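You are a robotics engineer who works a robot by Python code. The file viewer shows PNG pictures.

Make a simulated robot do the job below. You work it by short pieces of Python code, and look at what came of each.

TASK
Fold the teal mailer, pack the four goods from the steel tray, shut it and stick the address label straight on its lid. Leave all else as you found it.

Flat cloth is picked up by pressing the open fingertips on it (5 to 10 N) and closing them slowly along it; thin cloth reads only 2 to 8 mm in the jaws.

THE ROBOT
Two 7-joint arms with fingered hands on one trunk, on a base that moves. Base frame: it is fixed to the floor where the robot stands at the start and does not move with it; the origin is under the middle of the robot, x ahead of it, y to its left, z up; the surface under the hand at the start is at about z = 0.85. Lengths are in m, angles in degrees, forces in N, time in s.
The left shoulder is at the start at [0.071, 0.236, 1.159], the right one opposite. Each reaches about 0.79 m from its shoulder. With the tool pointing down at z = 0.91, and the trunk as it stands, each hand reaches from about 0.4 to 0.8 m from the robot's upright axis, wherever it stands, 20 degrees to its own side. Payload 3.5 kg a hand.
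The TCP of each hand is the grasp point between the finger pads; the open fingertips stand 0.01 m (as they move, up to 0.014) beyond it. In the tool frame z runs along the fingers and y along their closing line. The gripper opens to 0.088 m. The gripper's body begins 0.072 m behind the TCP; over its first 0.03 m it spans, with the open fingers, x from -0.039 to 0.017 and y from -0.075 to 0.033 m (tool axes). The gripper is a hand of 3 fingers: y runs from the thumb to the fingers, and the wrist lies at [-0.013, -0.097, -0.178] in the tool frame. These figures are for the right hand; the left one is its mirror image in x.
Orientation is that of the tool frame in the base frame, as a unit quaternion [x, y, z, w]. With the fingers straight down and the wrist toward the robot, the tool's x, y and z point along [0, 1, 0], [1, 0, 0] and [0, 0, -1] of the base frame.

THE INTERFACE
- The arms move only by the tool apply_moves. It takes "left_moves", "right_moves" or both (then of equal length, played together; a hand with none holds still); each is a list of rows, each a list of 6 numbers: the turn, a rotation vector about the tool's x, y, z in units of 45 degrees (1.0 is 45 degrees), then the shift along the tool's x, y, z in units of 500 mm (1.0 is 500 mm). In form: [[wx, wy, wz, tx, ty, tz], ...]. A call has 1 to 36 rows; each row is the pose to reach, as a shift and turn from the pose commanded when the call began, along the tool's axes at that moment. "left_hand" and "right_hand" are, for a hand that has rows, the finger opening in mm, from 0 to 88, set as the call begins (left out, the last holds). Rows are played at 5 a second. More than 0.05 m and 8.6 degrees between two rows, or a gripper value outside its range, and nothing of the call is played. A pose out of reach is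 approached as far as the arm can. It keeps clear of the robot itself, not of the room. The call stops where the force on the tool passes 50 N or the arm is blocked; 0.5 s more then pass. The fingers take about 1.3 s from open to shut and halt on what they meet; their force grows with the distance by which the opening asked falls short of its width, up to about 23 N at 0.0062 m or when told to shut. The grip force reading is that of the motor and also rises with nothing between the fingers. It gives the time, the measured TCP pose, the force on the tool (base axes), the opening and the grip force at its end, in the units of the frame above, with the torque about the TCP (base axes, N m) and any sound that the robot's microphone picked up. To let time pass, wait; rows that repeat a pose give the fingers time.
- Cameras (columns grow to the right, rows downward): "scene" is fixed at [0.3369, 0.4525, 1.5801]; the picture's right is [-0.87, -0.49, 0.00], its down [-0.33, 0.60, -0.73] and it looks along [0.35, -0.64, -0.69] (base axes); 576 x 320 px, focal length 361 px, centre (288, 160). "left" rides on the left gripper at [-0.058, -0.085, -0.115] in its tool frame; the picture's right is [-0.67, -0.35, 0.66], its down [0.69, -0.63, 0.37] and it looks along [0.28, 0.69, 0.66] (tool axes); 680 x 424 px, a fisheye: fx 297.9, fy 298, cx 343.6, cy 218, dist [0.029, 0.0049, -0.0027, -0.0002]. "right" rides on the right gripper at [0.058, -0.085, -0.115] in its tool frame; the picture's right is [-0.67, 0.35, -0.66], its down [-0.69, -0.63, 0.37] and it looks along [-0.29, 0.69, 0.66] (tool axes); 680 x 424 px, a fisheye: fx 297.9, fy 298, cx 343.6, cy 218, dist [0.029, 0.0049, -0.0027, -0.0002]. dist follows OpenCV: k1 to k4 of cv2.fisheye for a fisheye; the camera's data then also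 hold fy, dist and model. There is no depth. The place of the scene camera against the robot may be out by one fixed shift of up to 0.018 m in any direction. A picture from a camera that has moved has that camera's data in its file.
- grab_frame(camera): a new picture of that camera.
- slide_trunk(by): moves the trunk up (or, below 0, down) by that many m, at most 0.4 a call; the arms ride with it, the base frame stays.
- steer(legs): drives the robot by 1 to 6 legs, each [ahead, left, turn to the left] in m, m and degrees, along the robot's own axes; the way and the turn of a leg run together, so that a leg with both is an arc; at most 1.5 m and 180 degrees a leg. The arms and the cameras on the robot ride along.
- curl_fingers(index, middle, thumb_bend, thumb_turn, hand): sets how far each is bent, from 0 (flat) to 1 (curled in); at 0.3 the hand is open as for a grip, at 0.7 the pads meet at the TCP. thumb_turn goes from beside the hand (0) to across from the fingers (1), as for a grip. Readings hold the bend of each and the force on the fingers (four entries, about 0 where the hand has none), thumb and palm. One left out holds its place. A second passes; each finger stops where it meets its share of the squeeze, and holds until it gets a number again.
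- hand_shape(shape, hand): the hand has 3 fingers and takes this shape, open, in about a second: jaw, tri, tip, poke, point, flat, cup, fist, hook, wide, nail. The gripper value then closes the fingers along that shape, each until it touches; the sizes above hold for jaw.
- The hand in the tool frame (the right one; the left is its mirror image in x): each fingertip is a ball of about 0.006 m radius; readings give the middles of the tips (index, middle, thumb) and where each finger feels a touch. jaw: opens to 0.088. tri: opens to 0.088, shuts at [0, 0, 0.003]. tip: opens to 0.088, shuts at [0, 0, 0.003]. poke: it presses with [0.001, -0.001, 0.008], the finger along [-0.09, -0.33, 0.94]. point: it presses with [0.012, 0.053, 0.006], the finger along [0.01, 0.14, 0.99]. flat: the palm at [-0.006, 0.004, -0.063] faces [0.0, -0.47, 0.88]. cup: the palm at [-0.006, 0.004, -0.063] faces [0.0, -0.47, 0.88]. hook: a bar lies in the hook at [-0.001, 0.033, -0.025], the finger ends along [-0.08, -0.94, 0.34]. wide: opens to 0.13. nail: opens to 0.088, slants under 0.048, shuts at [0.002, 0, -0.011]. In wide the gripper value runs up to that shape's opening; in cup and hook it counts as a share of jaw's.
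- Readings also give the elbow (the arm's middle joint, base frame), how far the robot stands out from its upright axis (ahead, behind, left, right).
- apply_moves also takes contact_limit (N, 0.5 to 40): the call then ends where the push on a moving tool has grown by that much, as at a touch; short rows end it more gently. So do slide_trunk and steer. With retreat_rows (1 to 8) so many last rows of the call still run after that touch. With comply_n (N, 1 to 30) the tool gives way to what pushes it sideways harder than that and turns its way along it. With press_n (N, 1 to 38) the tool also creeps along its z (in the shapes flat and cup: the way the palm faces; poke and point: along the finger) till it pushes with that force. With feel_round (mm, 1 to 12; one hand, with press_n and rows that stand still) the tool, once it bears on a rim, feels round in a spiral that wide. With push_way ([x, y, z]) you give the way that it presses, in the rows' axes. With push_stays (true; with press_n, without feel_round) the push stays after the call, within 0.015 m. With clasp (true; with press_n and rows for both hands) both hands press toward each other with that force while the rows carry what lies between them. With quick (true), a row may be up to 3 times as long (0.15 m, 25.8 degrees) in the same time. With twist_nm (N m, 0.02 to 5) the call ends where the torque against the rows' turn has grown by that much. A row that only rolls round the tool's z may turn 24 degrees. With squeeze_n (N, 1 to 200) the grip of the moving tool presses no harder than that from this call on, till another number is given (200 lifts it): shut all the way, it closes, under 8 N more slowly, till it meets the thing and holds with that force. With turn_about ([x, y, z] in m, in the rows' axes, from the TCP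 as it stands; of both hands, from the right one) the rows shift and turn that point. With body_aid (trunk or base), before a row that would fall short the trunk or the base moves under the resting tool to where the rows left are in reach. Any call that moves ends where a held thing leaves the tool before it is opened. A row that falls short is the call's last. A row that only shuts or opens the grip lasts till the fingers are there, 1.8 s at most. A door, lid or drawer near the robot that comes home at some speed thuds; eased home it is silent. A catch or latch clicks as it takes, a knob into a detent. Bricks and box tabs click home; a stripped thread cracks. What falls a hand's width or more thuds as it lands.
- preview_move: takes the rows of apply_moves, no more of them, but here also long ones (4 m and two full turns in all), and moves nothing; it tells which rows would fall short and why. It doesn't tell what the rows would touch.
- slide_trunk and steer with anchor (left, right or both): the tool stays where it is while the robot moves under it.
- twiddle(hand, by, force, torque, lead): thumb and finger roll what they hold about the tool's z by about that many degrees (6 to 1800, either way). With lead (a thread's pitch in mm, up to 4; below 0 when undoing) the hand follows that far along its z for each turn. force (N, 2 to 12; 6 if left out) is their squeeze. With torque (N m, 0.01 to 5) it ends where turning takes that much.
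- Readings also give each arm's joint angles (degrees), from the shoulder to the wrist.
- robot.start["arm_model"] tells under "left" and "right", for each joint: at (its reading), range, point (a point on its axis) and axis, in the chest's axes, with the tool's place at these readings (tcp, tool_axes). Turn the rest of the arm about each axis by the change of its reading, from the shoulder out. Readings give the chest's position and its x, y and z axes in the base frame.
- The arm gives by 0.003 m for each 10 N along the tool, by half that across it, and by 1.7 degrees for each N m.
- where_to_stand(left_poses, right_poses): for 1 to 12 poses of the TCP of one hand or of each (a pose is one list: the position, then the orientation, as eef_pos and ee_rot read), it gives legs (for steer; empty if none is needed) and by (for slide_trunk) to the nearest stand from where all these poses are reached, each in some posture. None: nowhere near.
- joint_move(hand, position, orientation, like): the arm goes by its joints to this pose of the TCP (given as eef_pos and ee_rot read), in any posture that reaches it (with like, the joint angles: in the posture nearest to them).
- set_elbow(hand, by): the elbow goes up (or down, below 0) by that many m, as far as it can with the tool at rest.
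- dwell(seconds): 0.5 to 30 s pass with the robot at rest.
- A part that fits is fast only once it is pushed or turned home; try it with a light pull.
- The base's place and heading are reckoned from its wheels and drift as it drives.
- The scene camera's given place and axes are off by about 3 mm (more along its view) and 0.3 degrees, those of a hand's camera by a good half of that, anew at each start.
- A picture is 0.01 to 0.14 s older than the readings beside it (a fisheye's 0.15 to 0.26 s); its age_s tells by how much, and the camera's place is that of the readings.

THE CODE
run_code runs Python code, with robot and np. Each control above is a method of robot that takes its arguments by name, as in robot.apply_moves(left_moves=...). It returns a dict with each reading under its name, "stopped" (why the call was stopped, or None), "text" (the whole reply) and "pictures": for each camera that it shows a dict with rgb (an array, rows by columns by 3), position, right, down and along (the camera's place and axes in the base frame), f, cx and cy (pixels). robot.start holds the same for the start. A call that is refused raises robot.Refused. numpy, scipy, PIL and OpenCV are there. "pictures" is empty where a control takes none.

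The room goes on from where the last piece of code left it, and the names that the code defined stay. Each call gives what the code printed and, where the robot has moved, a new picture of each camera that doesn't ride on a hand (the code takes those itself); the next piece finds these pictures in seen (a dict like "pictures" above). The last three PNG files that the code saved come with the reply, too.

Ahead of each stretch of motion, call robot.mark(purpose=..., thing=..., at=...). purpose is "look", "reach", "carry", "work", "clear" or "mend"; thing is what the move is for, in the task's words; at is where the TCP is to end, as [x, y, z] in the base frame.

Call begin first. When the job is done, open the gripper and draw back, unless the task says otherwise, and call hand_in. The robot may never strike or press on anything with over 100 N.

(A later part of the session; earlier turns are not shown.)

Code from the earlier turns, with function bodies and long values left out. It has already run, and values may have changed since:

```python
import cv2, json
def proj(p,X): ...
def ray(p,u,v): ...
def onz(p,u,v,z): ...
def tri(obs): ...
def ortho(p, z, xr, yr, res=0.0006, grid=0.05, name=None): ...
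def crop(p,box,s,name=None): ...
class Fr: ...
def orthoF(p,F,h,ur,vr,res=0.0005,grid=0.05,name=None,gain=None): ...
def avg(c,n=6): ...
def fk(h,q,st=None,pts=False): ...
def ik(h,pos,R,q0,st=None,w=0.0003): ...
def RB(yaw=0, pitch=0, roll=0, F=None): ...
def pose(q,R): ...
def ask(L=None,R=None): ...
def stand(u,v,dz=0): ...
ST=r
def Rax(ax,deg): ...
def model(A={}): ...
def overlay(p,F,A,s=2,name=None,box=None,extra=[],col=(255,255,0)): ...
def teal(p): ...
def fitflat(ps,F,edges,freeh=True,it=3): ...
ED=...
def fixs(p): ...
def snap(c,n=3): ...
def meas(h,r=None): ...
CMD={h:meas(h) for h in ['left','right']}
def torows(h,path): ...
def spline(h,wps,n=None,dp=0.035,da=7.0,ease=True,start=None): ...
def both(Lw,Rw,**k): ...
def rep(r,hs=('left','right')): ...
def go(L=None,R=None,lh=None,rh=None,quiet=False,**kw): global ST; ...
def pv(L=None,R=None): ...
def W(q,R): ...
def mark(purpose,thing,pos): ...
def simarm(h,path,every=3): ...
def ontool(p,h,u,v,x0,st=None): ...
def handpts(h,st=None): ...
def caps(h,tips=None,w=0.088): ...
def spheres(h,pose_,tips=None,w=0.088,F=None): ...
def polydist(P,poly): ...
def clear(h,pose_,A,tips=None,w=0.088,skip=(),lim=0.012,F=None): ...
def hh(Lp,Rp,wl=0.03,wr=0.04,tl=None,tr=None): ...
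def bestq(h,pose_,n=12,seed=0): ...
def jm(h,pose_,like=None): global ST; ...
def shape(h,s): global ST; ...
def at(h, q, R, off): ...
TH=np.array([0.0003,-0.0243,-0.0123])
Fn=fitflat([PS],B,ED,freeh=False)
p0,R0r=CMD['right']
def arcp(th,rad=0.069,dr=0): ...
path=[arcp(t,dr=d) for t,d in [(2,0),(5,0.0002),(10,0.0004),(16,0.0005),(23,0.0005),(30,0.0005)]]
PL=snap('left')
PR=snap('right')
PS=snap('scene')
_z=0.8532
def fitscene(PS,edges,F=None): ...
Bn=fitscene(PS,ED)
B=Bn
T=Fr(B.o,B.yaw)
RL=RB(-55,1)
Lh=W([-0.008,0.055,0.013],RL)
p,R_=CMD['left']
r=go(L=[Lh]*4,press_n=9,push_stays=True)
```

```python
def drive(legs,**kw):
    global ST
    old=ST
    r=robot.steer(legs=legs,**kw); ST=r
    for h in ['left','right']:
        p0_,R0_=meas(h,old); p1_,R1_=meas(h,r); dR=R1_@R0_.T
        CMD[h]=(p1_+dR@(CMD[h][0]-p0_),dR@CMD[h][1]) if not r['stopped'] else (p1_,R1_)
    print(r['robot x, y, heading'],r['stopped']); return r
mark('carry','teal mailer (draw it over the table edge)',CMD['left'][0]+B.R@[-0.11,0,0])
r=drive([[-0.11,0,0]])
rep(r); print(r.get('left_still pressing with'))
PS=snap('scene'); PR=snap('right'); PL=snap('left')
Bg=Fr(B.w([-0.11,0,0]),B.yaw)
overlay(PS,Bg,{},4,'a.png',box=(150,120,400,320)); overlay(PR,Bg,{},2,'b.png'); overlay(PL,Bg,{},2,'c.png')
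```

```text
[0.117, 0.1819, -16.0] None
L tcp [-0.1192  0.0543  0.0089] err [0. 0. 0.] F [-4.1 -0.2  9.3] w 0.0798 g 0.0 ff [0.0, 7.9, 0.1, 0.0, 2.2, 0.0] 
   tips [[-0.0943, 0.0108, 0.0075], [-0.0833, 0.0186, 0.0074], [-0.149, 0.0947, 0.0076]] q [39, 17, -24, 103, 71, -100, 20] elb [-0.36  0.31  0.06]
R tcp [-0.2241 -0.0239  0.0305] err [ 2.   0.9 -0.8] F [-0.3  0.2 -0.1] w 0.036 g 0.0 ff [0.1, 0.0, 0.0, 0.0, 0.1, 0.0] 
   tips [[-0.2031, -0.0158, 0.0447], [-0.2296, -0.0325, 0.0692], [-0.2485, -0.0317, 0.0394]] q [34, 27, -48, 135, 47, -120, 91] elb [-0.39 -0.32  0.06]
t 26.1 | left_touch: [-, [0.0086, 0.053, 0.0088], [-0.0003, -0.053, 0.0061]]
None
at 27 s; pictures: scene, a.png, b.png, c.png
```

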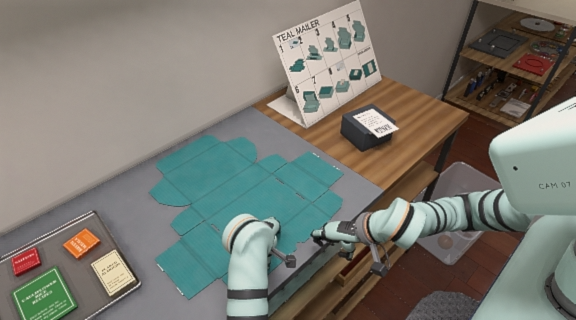

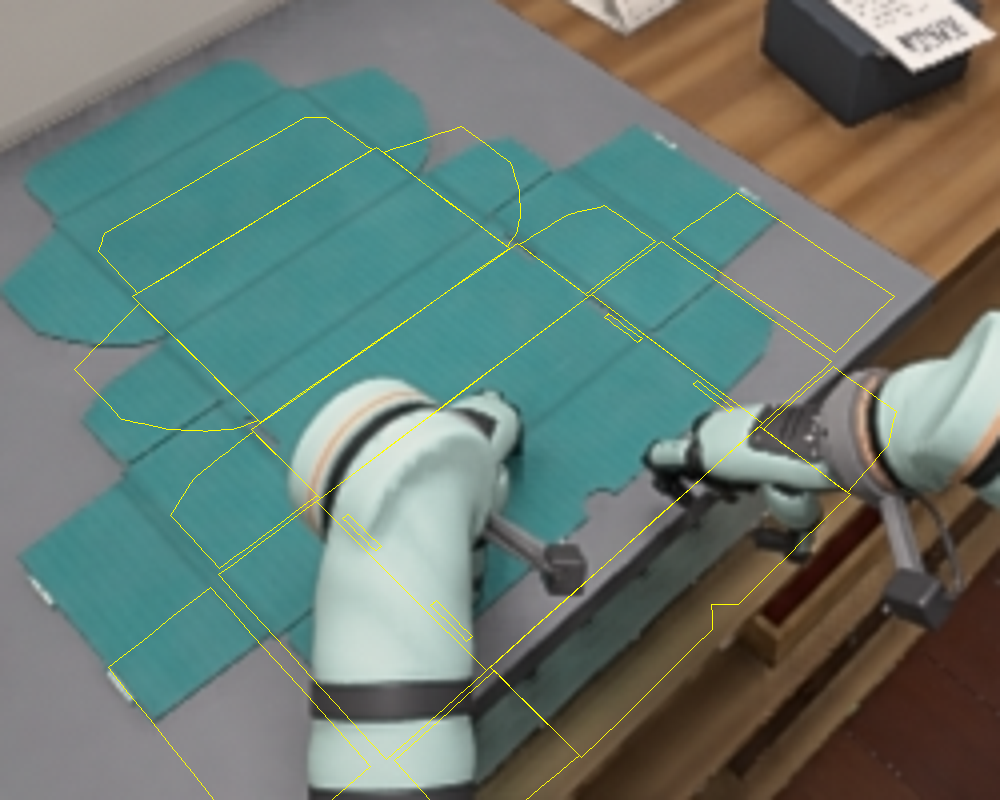

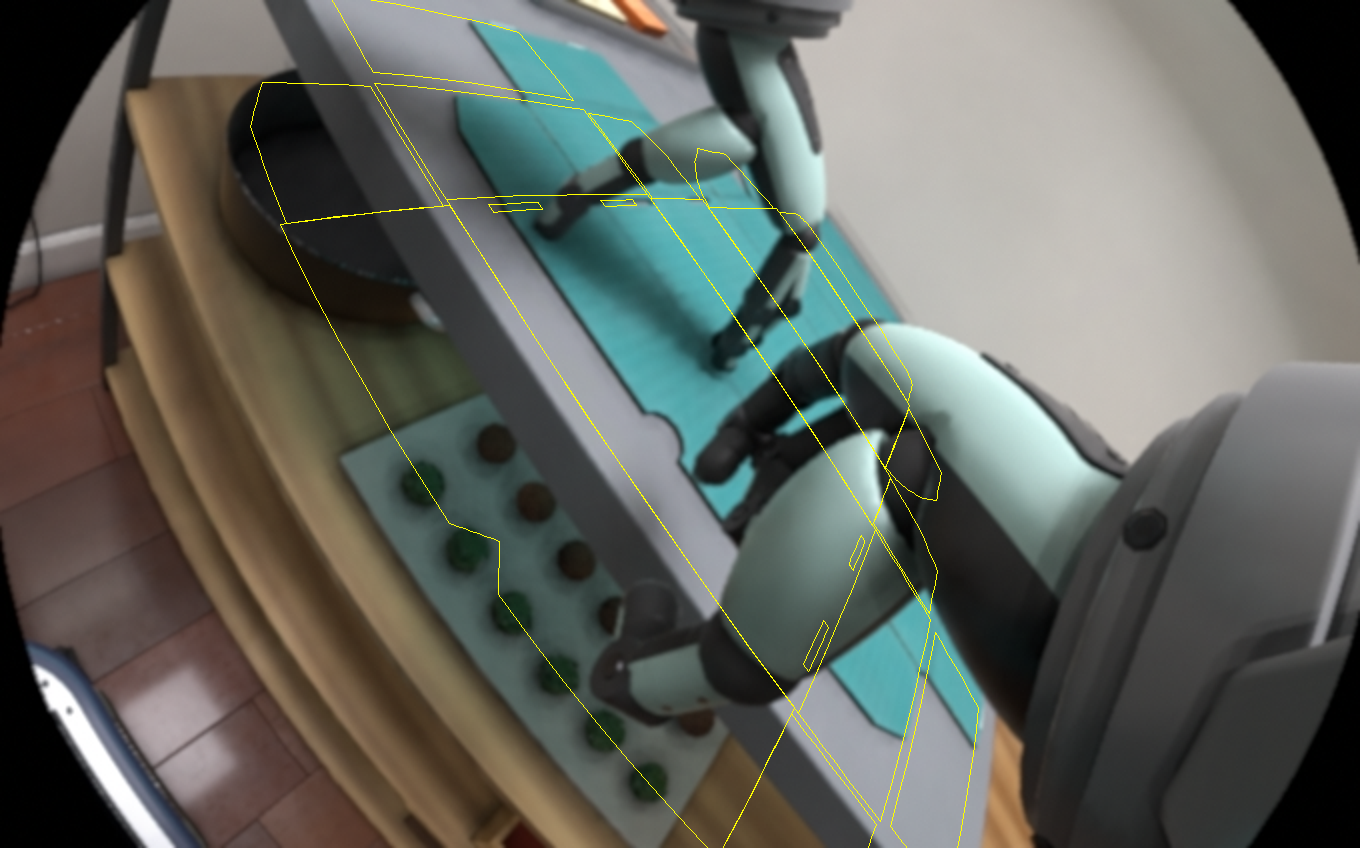

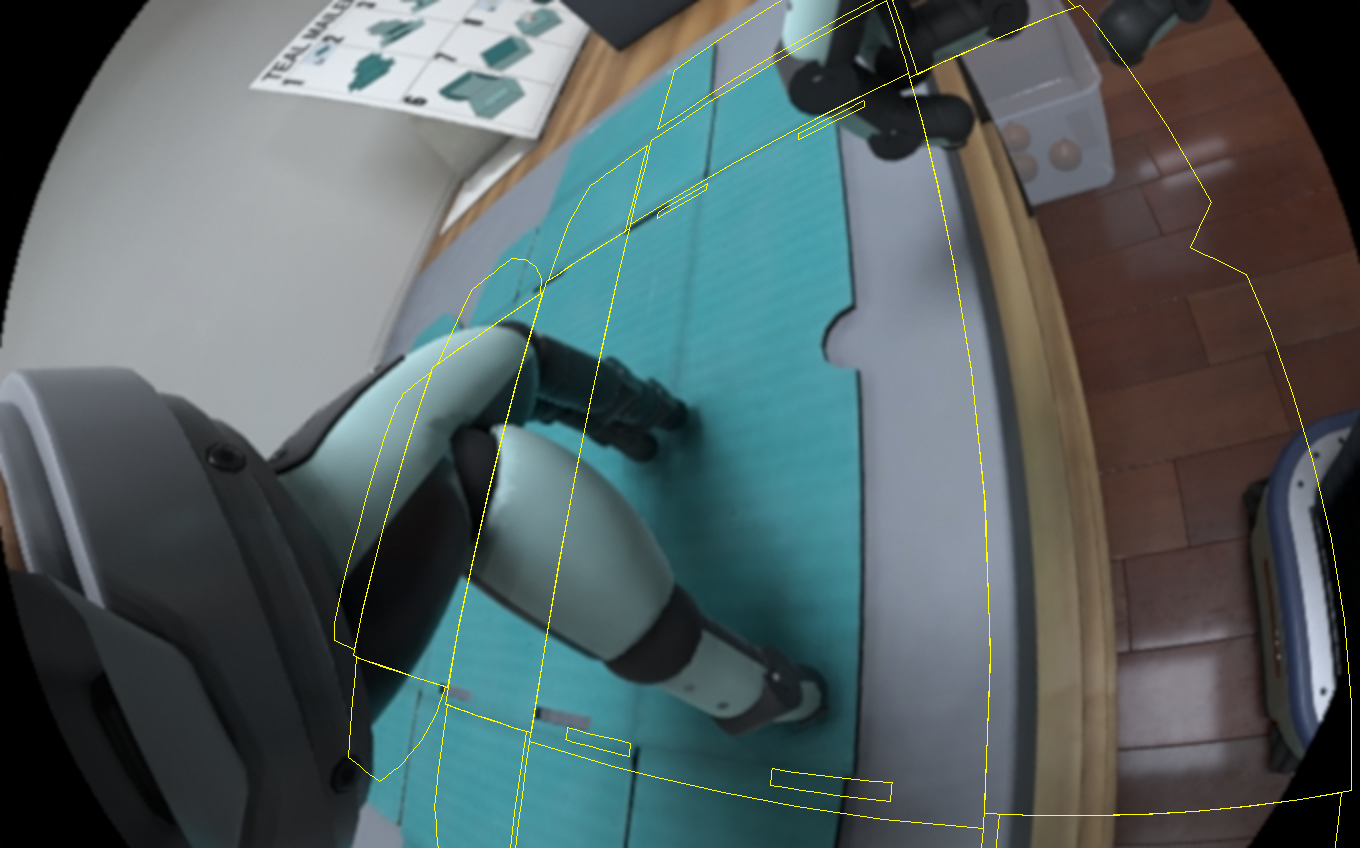

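```python
Bn=fitscene(PS,ED,Fr(T.w([-0.012,0,0]),T.yaw)); Bn=fitscene(PS,ED,Bn); print(T.l(Bn.o),Bn.yaw-T.yaw); B=Bn
overlay(PR,B,{},2,'b.png'); overlay(PL,B,{},2,'c.png')
IX=np.array([0.0011,0.0221,-0.0106])
RLp=RB(0,-7); RRp=RB(0,-8)
LT=np.array([0.001,0.050,0.003])
Lw=[(CMD['left'][0]+[0,0,0.025],CMD['left'][1]),at('left',[0.05,0.20,0.035],RB(-12,-5),LT),at('left',[0.088,0.225,0.014],RLp,LT)]
Rw_=[at('right',[0.03,-0.20,0.04],RB(4,-5),IX),at('right',[0.088,-0.225,0.016],RRp,IX)]
L,R=both(Lw,Rw_); print(len(L)); pv(L,R); simarm('left',L,4); simarm('right',R,4)
```

```text
n 125 rms 0.00059 grow 5e-05 [ 0.6807 -0.0053  0.8532] -15.61
n 125 rms 0.00059 grow 4e-05 [ 0.6807 -0.0053  0.8532] -15.59
[-0.01321232 -0.00068247  0.        ] 0.6878227708281148
13
preview: every row is in reach
left fingertips at the last pose, as now bent (base frame): [[0.825, 0.182, 0.866], [0.828, 0.195, 0.865], [0.733, 0.211, 0.879]]
right fingertips at the last pose, as now bent (base frame): [[0.708, -0.246, 0.868], [0.684, -0.247, 0.9], [0.662, -0.233, 0.876]]
0 [  41.   17.  -23.  104.   73. -103.   23.] 0.0 0.0 elbow [-0.34  0.32  0.07] wrist [-0.15  0.15  0.2 ]
4 [  42.   20.  -20.  104.   69. -108.   39.] 0.0 0.0 elbow [-0.34  0.33  0.08] wrist [-0.14  0.17  0.22]
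8 [  46.   24.  -13.   92.   64. -108.   46.] 0.0 0.0 elbow [-0.32  0.35  0.1 ] wrist [-0.09  0.23  0.23]
12 [  53.   23.  -14.   75.   53. -102.   54.] 0.0 0.0 elbow [-0.29  0.33  0.12] wrist [-0.04  0.24  0.21]
0 [  35.   31.  -45.  134.   50. -116.   89.] 0.0 0.0 elbow [-0.38 -0.33  0.07] wrist [-0.31 -0.08  0.2 ]
4 [  38.   40.  -33.  121.   60. -104.   77.] 0.0 0.0 elbow [-0.37 -0.37  0.11] wrist [-0.22 -0.15  0.21]
8 [ 47.  41. -28.  95.  67. -96.  62.] 0.0 0.0 elbow [-0.33 -0.37  0.14] wrist [-0.1  -0.21  0.21]
12 [ 60.  34. -29.  61.  65. -85.  46.] 0.0 0.0 elbow [-0.28 -0.32  0.17] wrist [-0.01 -0.24  0.2 ]
at 29 s; pictures: scene, b.png, c.png
```

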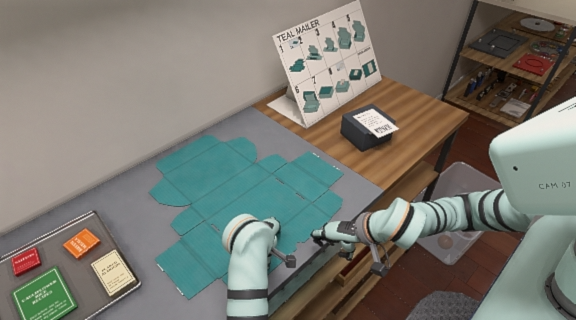

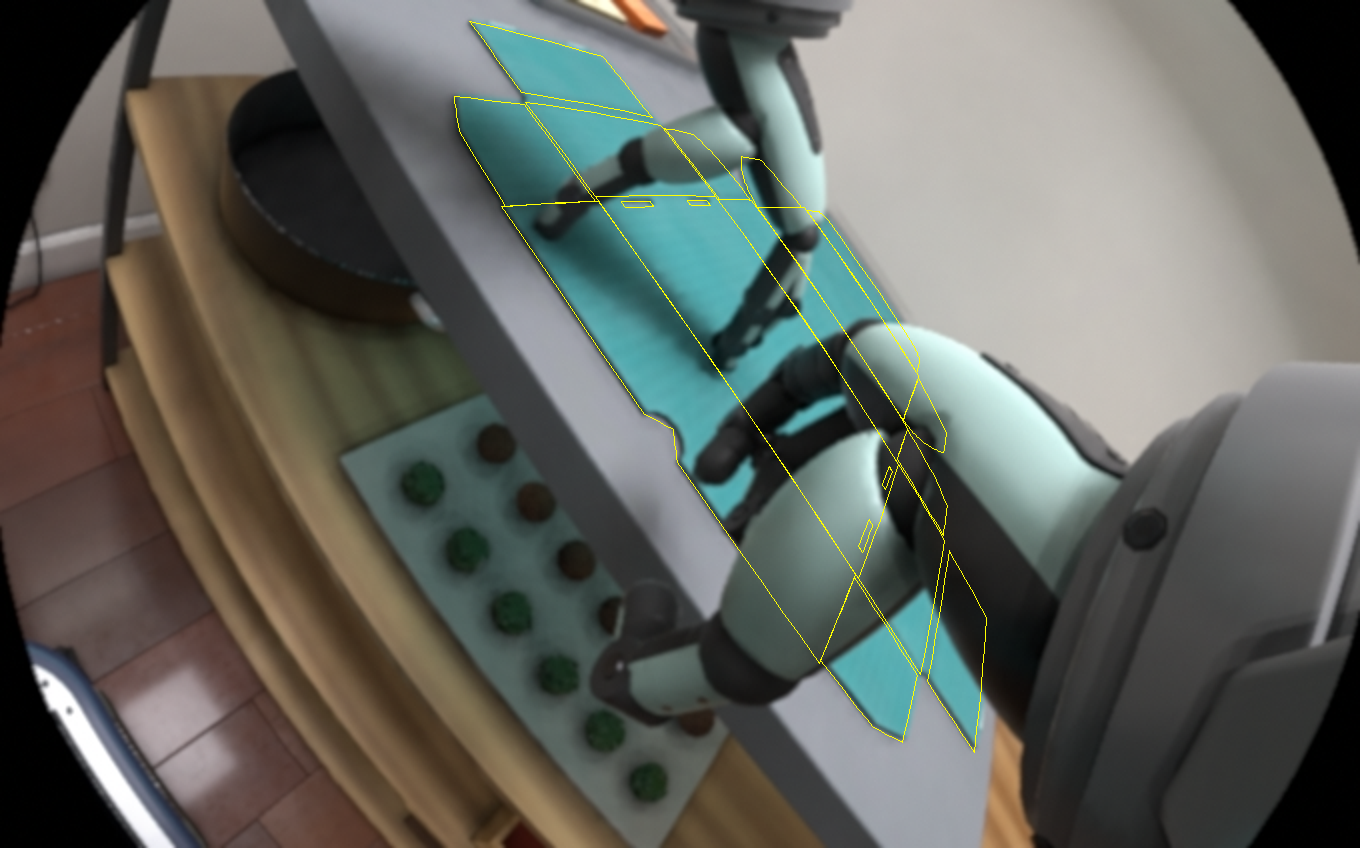

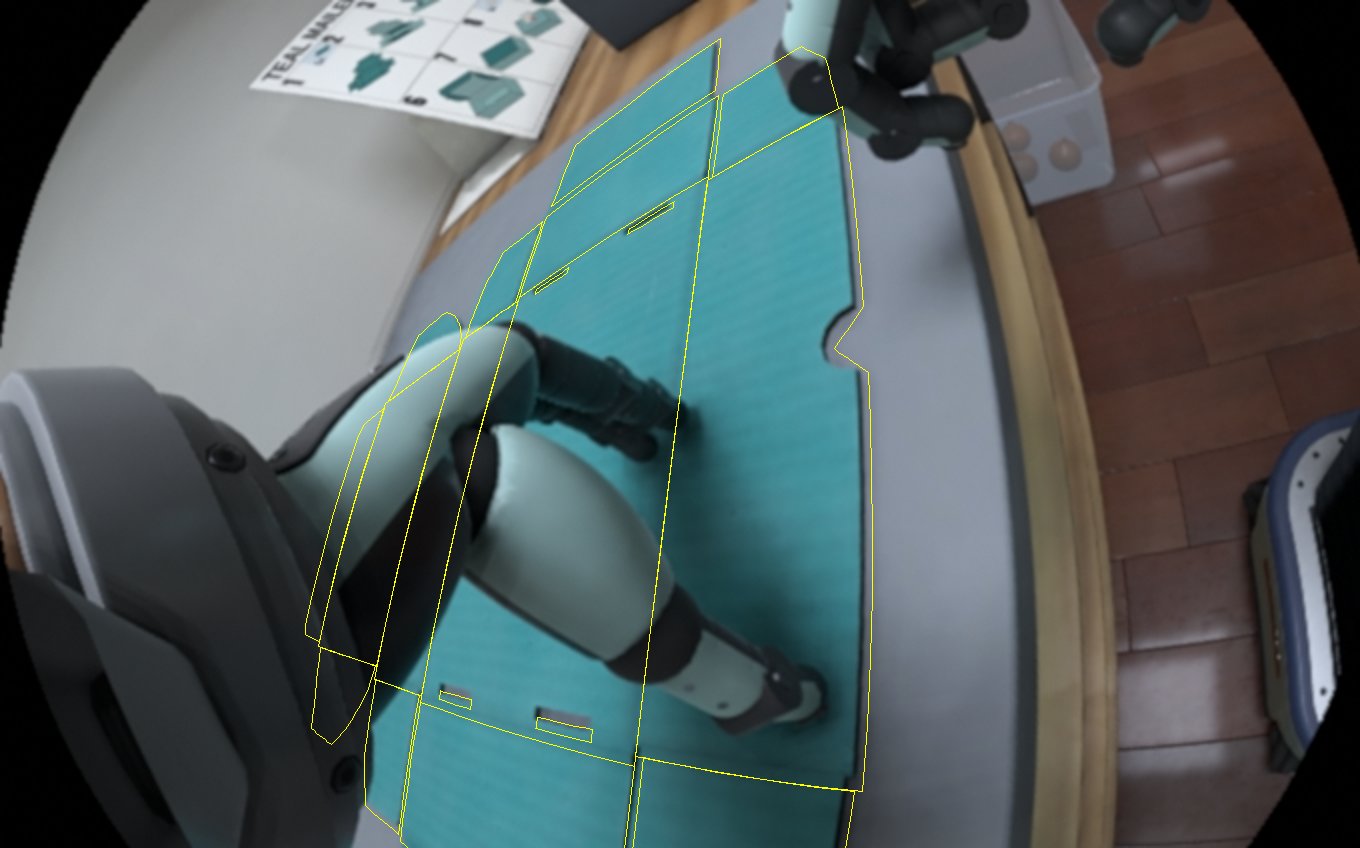

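```python
import re
def getcmd(h):
    r=robot.preview_move(**{h+'_moves':[[0,0,0,0,0,0]]})
    line=[l for l in r['text'].split('\n') if l.startswith(h+' fingertips at')][0]
    tips=np.array(json.loads(line.split('): ')[1]))
    p,R_=meas(h); mt=p+np.array(ST[h+'_fingertips'])@R_.T
    off=(tips-mt).mean(0); print(h,'cmd-meas',(off@B.R*1000).round(1))
    CMD[h]=(p+off,R_)
getcmd('left'); getcmd('right')
L,R=both(Lw,Rw_)
mark('reach','teal mailer (rear edges of the side panels)',Lw[-1][0])
r=go(L=L,R=R)
PR=snap('right'); PL=snap('left')
overlay(PR,B,{},2,'b.png'); overlay(PL,B,{},2,'c.png')
```

```text
left cmd-meas [ 1.8 -1.3 -1.2]
right cmd-meas [-0.4 -0.  -0.1]
L tcp [0.0379 0.2253 0.0237] err [-0.8  1.3  0.6] F [ 0.5  0.1 -0.1] w 0.0833 g 0.0 ff [0.0, 0.0, 0.1, 0.1, 0.1, 0.1] 
   tips [[0.0869, 0.2206, 0.0146], [0.087, 0.2341, 0.0145], [-0.0111, 0.2259, 0.0294]] q [52, 24, -14, 78, 55, -104, 55] elb [-0.29  0.34  0.12]
R tcp [ 0.0631 -0.2262  0.0089] err [-1.5 -0.1  0.3] F [ 0.1  0.7 -0.2] w 0.036 g 0.0 ff [0.0, 0.1, 0.1, 0.0, 0.0, 0.1] 
   tips [[0.0886, -0.2246, 0.0164], [0.0661, -0.2326, 0.0482], [0.0409, -0.2262, 0.0245]] q [59, 35, -29, 64, 65, -86, 48] elb [-0.28 -0.33  0.17]
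t 34.9 | left joints allow a turn about the tool's z of: [80.0, -80.0] | right joints allow a turn about the tool's z of: [70.0, -50.0]
at 35 s; pictures: scene, b.png, c.png
```

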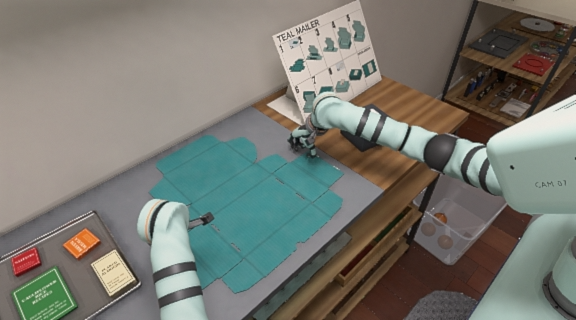

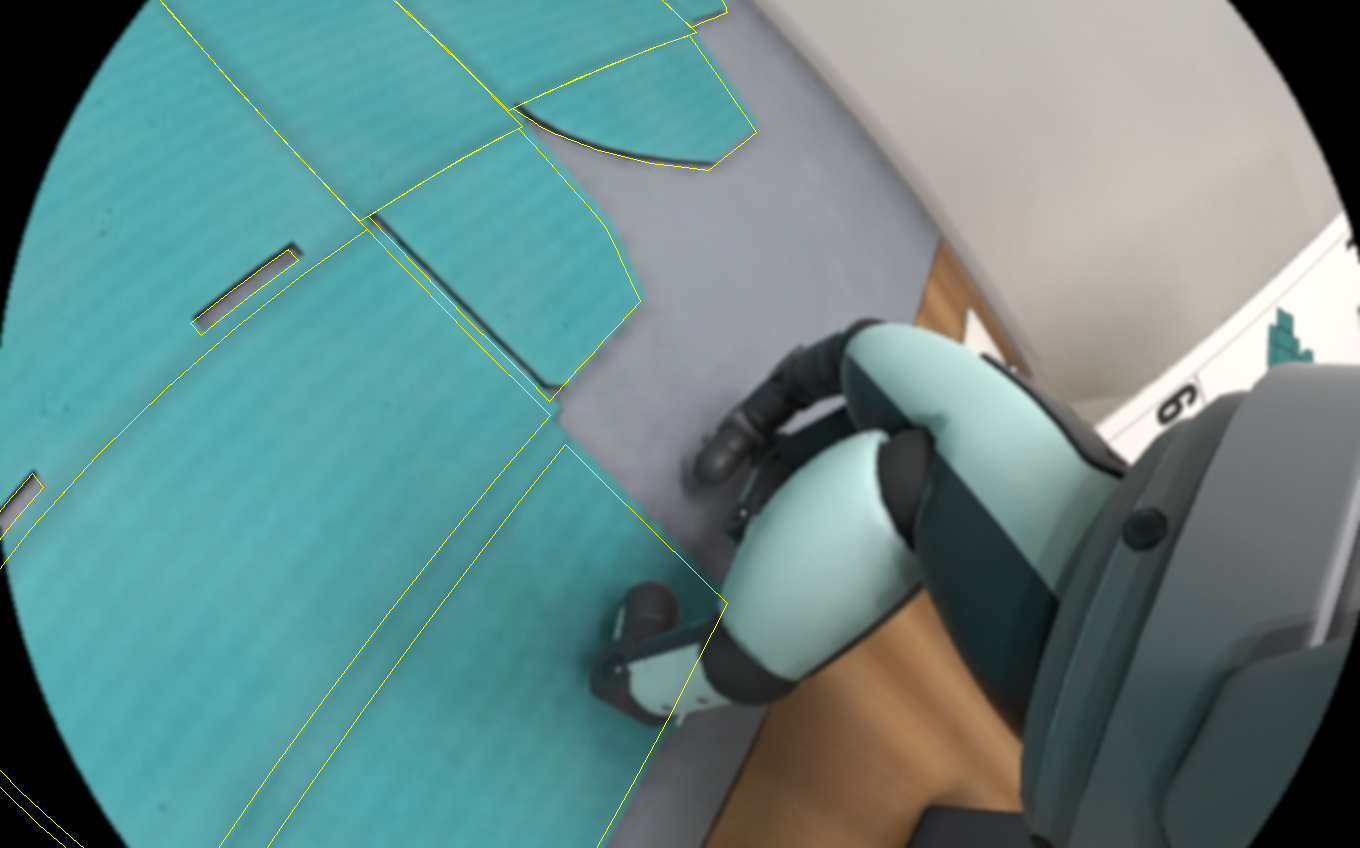

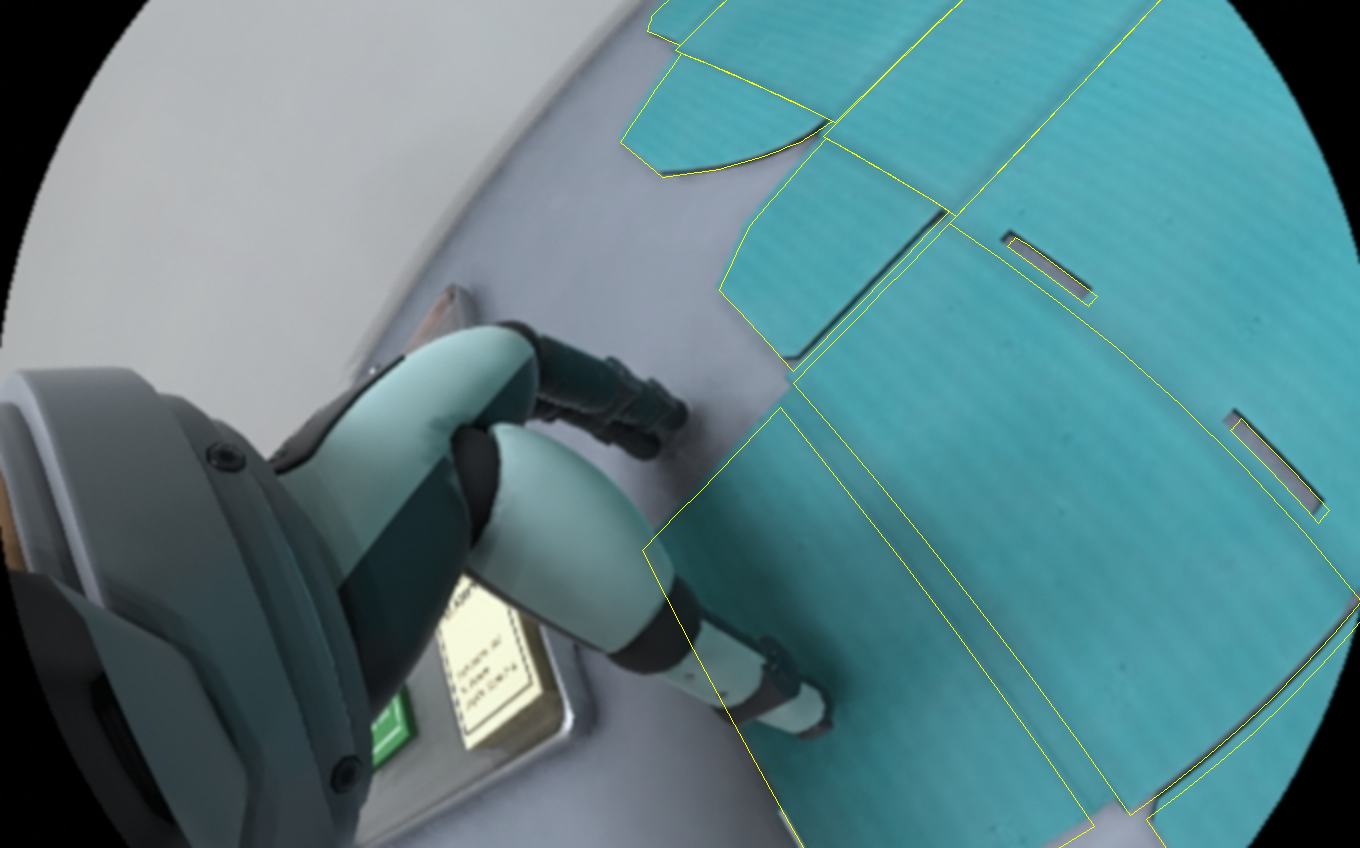

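```python
def atF(F,q,R,off): return (F.w(q)-R@np.array(off,float),R)
RLp=RB(0,-7,F=T); RRp=RB(0,-8,F=T)
l0=T.l(B.w([0.083,0.225,0.0055])); r0=T.l(B.w([0.083,-0.225,0.007]))
uend=-0.174+0.0705
L,R=both([atF(T,l0,RLp,LT)],[atF(T,r0,RRp,IX)],dp=0.01)
go(L=L,R=R,quiet=True)
f=np.r_[0,0.02,0.05,0.09,0.15,0.24,0.35,0.47,0.59,0.71,0.82,0.91,0.97,1.0]
L=[atF(T,[l0[0]+(uend+0.0045-l0[0])*x,l0[1],l0[2]],RLp,LT) for x in f]
R=[atF(T,[r0[0]+(uend+0.0038-r0[0])*x,r0[1],r0[2]],RRp,IX) for x in f]
pv(L,R)
mark('carry','teal mailer (draw it over the table edge)',L[-1][0])
r=go(L=L,R=R,press_n=2)
PR=snap('right'); PL=snap('left'); PS=snap('scene')
Bg=Fr(T.w([-0.174,0,0]),T.yaw)
overlay(PS,Bg,{},4,'a.png',box=(150,120,400,320)); overlay(PR,Bg,{},2,'b.png'); overlay(PL,Bg,{},2,'c.png')
```

```text
preview: every row is in reach
left fingertips at the last pose, as now bent (base frame): [[0.659, 0.231, 0.859], [0.663, 0.245, 0.858], [0.566, 0.264, 0.872]]
right fingertips at the last pose, as now bent (base frame): [[0.537, -0.196, 0.859], [0.513, -0.198, 0.89], [0.491, -0.183, 0.867]]
L tcp [-0.1325  0.2272  0.0173] err [0. 0. 0.] F [ 1.  -0.1  1.6] w 0.0833 g 0.0 ff [0.0, 1.6, 0.0, 0.0, 0.1, 0.1] 
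   tips [[-0.0834, 0.222, 0.0086], [-0.082, 0.2359, 0.0084], [-0.1816, 0.2284, 0.0225]] q [26, 25, -11, 122, 66, -130, 76] elb [-0.41  0.37  0.04]
R tcp [-0.1138 -0.2244 -0.002 ] err [0. 0. 0.] F [ 0.7  0.1 -0.4] w 0.0363 g 0.0 ff [0.5, 0.0, 0.0, 0.0, 0.0, 0.0] 
   tips [[-0.0883, -0.2231, 0.0054], [-0.1107, -0.2308, 0.0373], [-0.1359, -0.2242, 0.0136]] q [32, 50, -26, 115, 70, -103, 77] elb [-0.4  -0.42  0.12]
t 39.7 | left_touch: [-, [0.0063, 0.0529, 0.0095], -] | right_touch: [[0.0022, 0.0202, -0.0059], -, -] | left joints allow a turn about the tool's z of: [150.0, -60.0] | right joints allow a turn about the tool's z of: [50.0, -150.0]
at 40 s; pictures: scene, a.png, b.png, c.png
```

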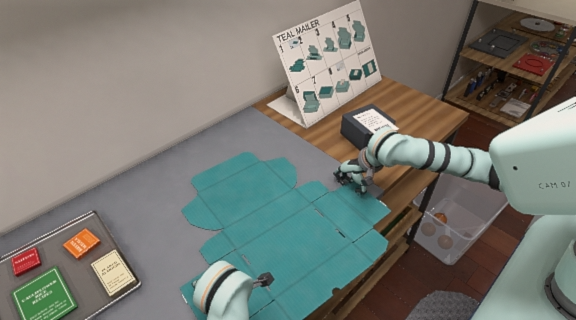

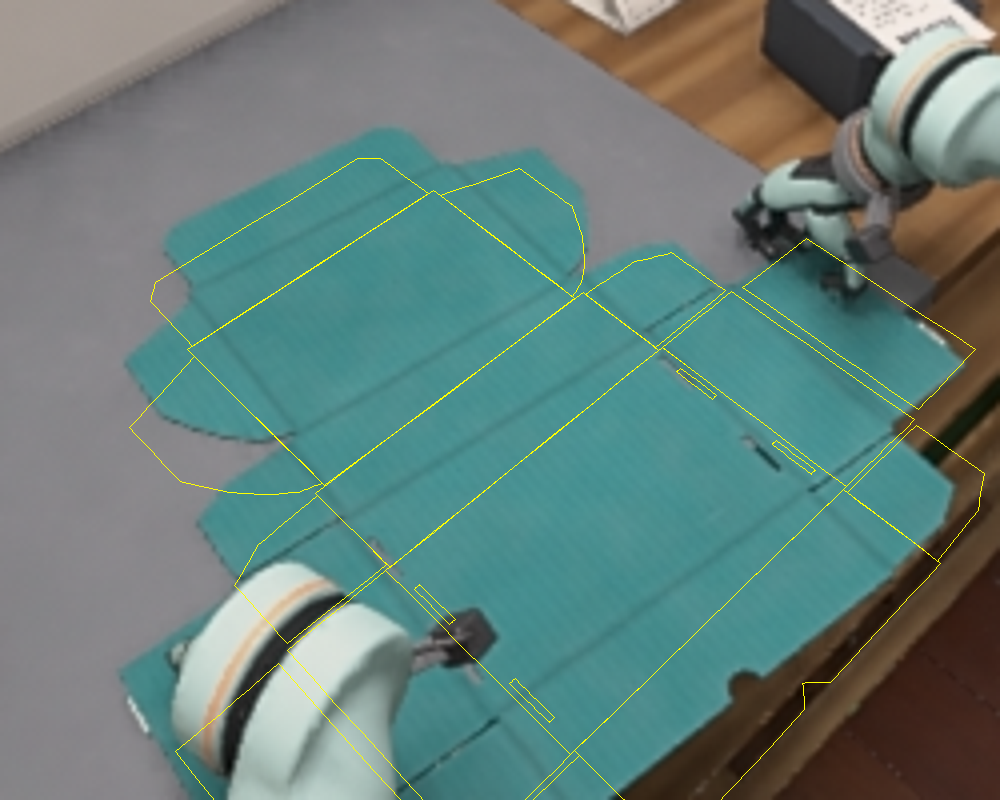

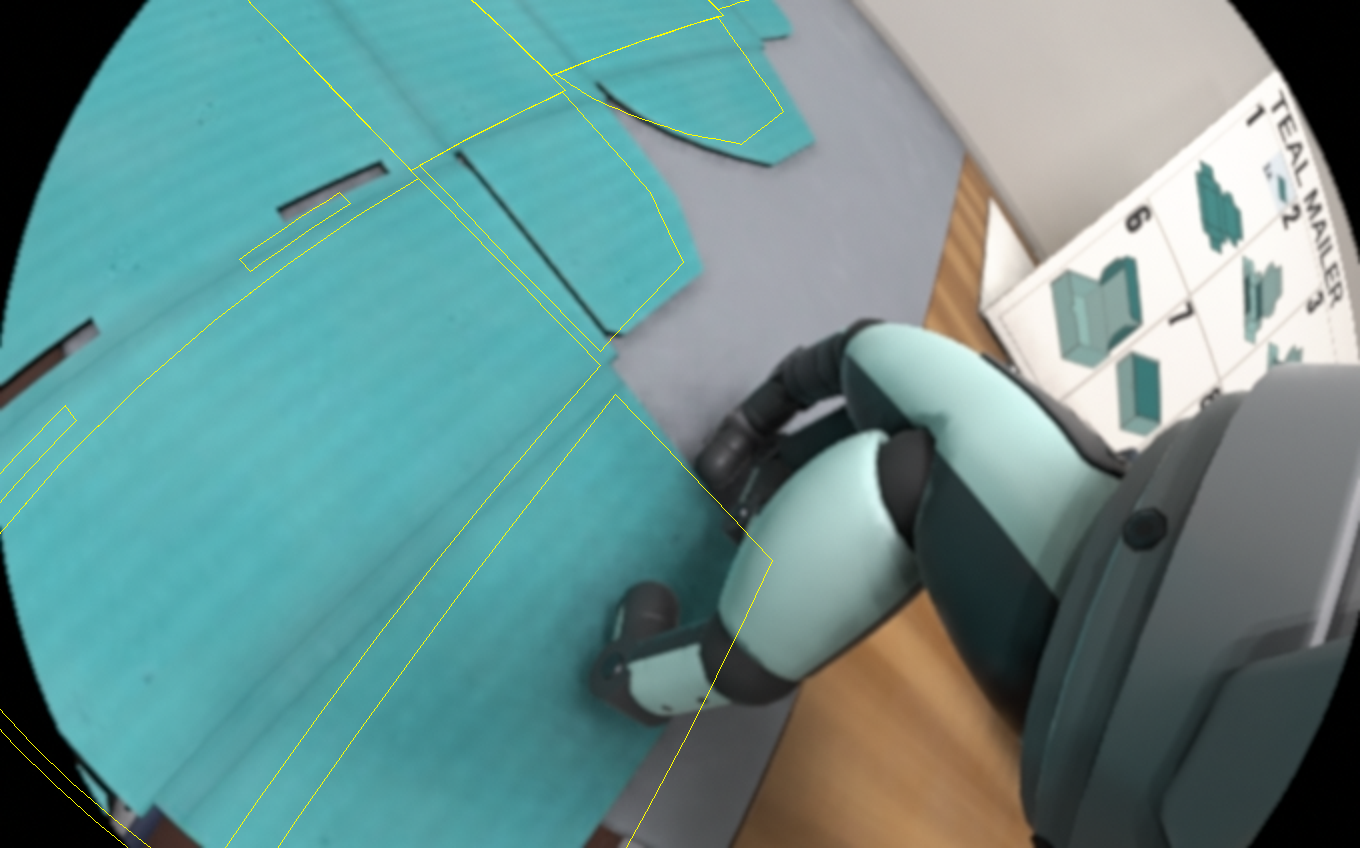

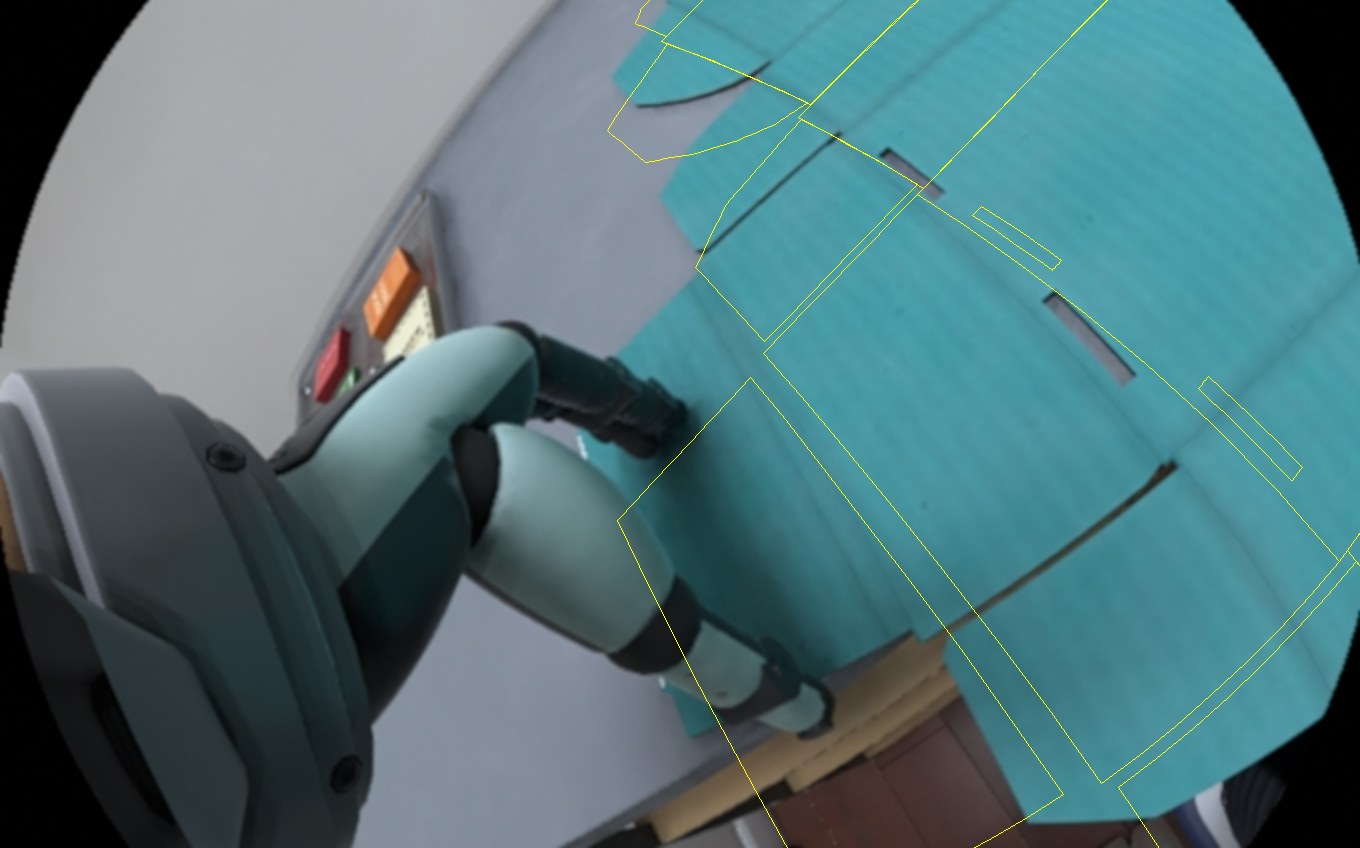

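```python
Bn=Fr(T.w([-0.145,0.0,0]),T.yaw-7)
ED2=[e for e in ED if e[0][0]>0.05]
for _ in range(3): Bn=fitscene(PS,ED2,Bn)
print(T.l(Bn.o),Bn.yaw-T.yaw); B=Bn
overlay(PS,B,{},4,'a.png',box=(150,120,400,320)); overlay(PR,B,{},2,'b.png'); overlay(PL,B,{},2,'c.png')
print(T.l(B.w([0.07,0.225,0])),T.l(B.w([0.07,-0.225,0])))
```

```text
n 62 rms 0.00032 grow 0.00033 [0.554  0.0386 0.8532] -23.13
n 63 rms 0.0004 grow 7e-05 [0.5548 0.0398 0.8532] -23.13
n 63 rms 0.0004 grow 6e-05 [0.5548 0.0398 0.8532] -23.13
[-0.14669586  0.00726995  0.        ] -6.849947759611847
[-0.05035988  0.22231501  0.        ] [-0.10403117 -0.22447285  0.        ]
at 40 s; pictures: a.png, b.png, c.png
```

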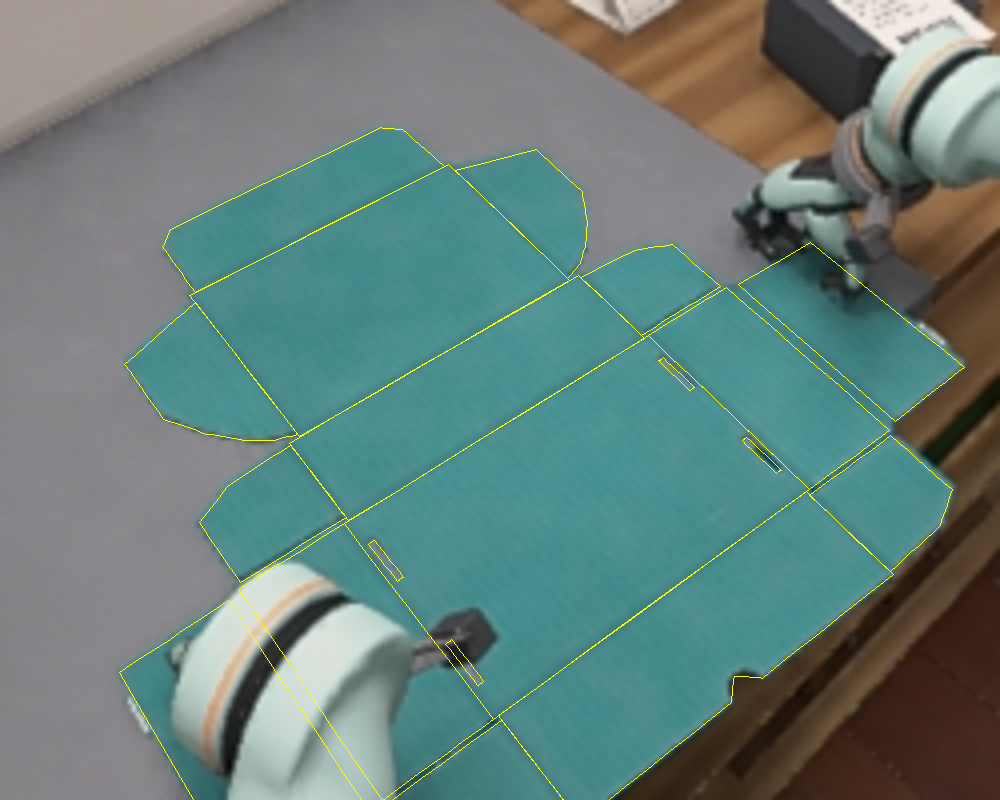

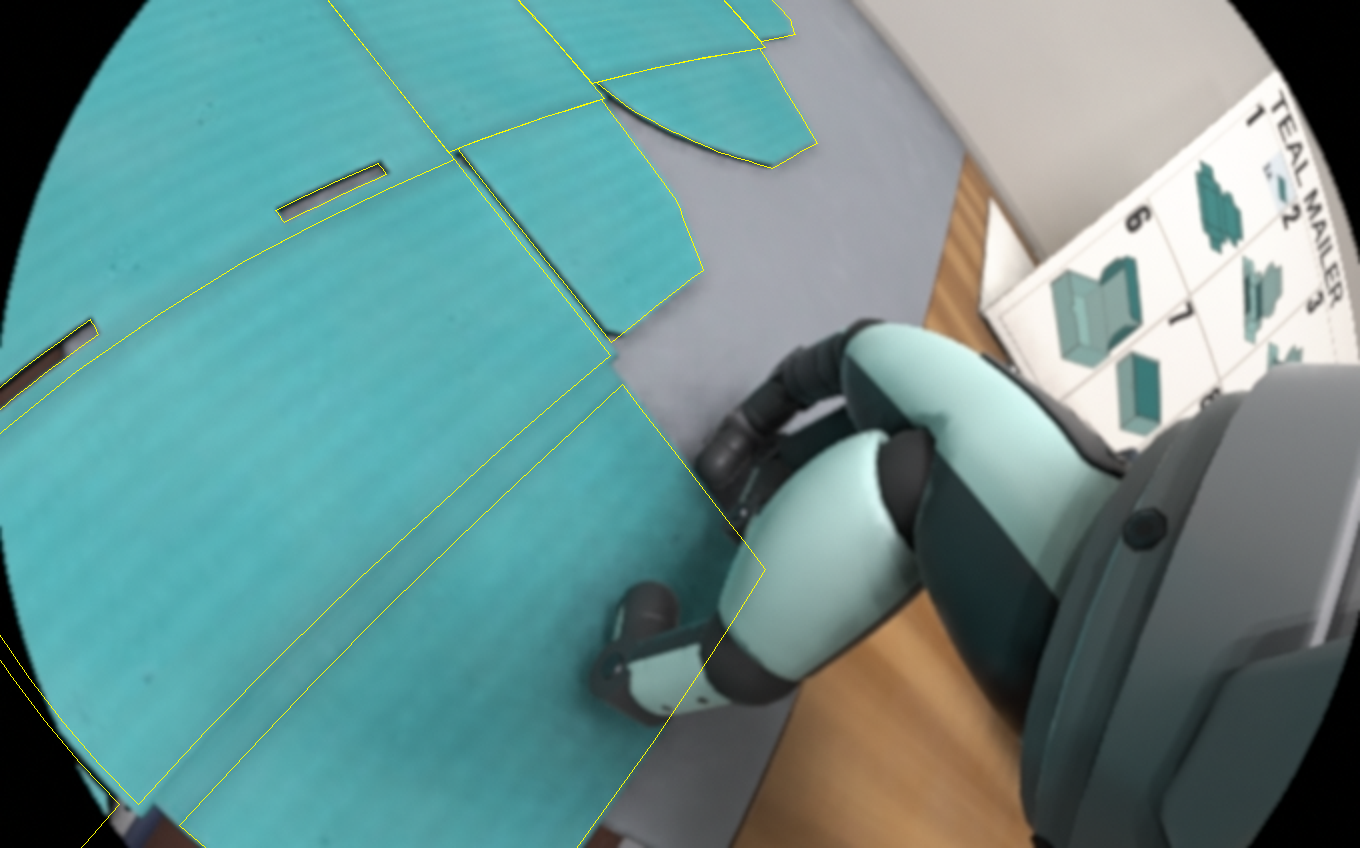

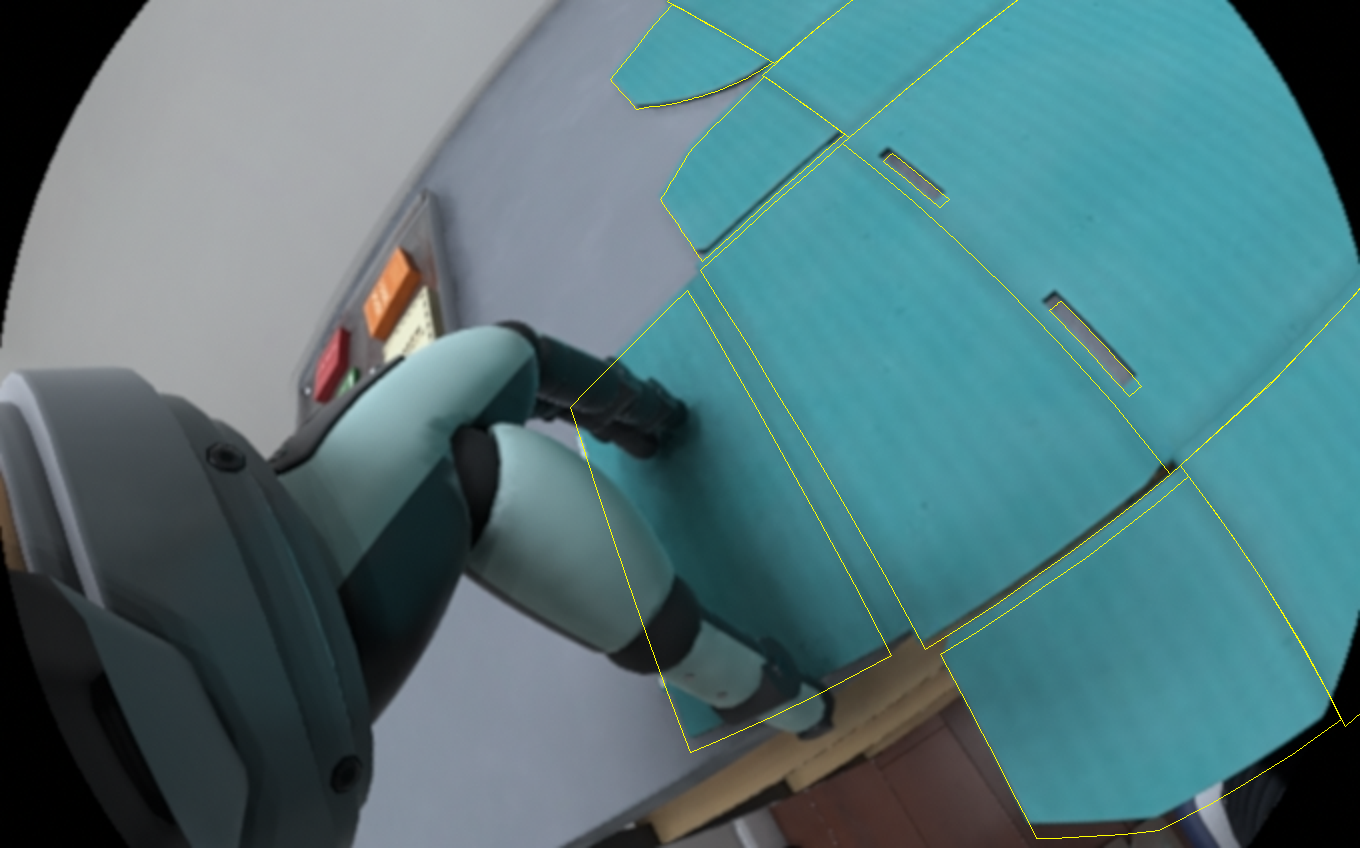

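```python
IXL=IX*[-1,1,1]; THL=TH*[-1,1,1]
mark('mend','teal mailer (left rear edge)',T.w([-0.06,0.225,0.0]))
shape('left','nail'); getcmd('left'); getcmd('right')
RLp=RB(0,-8,F=T)
p,R_=CMD['left']
L=spline('left',[(p+T.R@[0.012,0,0.012],R_),atF(T,[-0.039,0.225,0.022],RLp,IXL),atF(T,[-0.039,0.225,0.007],RLp,IXL)],dp=0.014)
r=go(L=L,lh=36)
print(r['left_fingertips'])
```

```text
nail [[-0.0003, 0.0497, 0.0021], [0.0081, -0.0028, -0.0385], [0.0004, -0.0494, 0.0007]] [0.31, 0.91, 0.34, 0.97] 0.0781
left cmd-meas [-0.1 -0.2 -0.2]
right cmd-meas [-0.4  0.9 -1. ]
L tcp [ 0.058   0.2279 -0.0008] err [ 0.4  0.5 -0.4] F [-0.4 -0.1  1. ] w 0.037 g 0.0 ff [0.0, 0.1, 0.1, 0.0, 0.0, 0.0] 
   tips [[0.0831, 0.2301, 0.0072], [0.0597, 0.2354, 0.0383], [0.0348, 0.225, 0.0142]] q [37, 25, -13, 100, 58, -114, 64] elb [-0.26  0.32  0.07]
t 43.3 | left joints allow a turn about the tool's z of: [130.0, -120.0]
[[-0.0008, 0.0238, -0.0114], [0.0074, -0.0028, -0.0391], [0.0, -0.0253, -0.0116]]
at 43 s; pictures: scene
```

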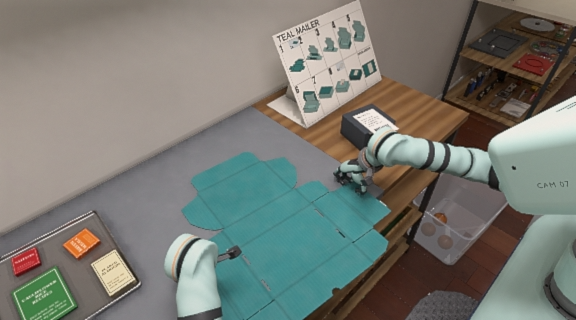

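```python
IXL=np.array([-0.0008,0.0232,-0.0110])
f=np.r_[0,0.04,0.1,0.2,0.36,0.56,0.76,0.92,1.0]
u0=-0.038; u1=-0.104+0.0045
L=[atF(T,[u0+(u1-u0)*x,0.225,0.0058],RLp,IXL) for x in f]
mark('carry','teal mailer (draw it over the table edge)',L[-1][0])
r=go(L=L,press_n=2)
PR=snap('right'); PL=snap('left'); PS=snap('scene')
Bn=Fr(T.w([-0.174,0.0,0]),T.yaw)
for _ in range(3): Bn=fitscene(PS,ED2,Bn)
print(T.l(Bn.o),Bn.yaw-T.yaw); B=Bn
overlay(PS,B,{},4,'a.png',box=(150,120,400,320)); overlay(PR,B,{},2,'b.png'); overlay(PL,B,{},2,'c.png')
```

```text
L tcp [-0.0026  0.2194 -0.0035] err [0. 0. 0.] F [ 0.1 -0.2  0.7] w 0.0376 g 0.0 ff [0.1, 0.0, 0.0, 0.1, 0.0, 0.0] 
   tips [[0.0225, 0.2216, 0.0046], [-0.001, 0.2269, 0.0356], [-0.0259, 0.2165, 0.0114]] q [28, 25, -13, 114, 61, -122, 70] elb [-0.31  0.32  0.05]
t 45.6 | left joints allow a turn about the tool's z of: [150.0, -70.0]
n 51 rms 0.00024 grow -6e-05 [0.5261 0.0386 0.8532] -16.3
n 51 rms 0.00024 grow -4e-05 [0.5261 0.0386 0.8532] -16.31
n 51 rms 0.00024 grow -4e-05 [0.5261 0.0386 0.8532] -16.31
[-0.17396458 -0.00186832  0.        ] -0.02970265512063719
at 46 s; pictures: scene, a.png, b.png, c.png
```

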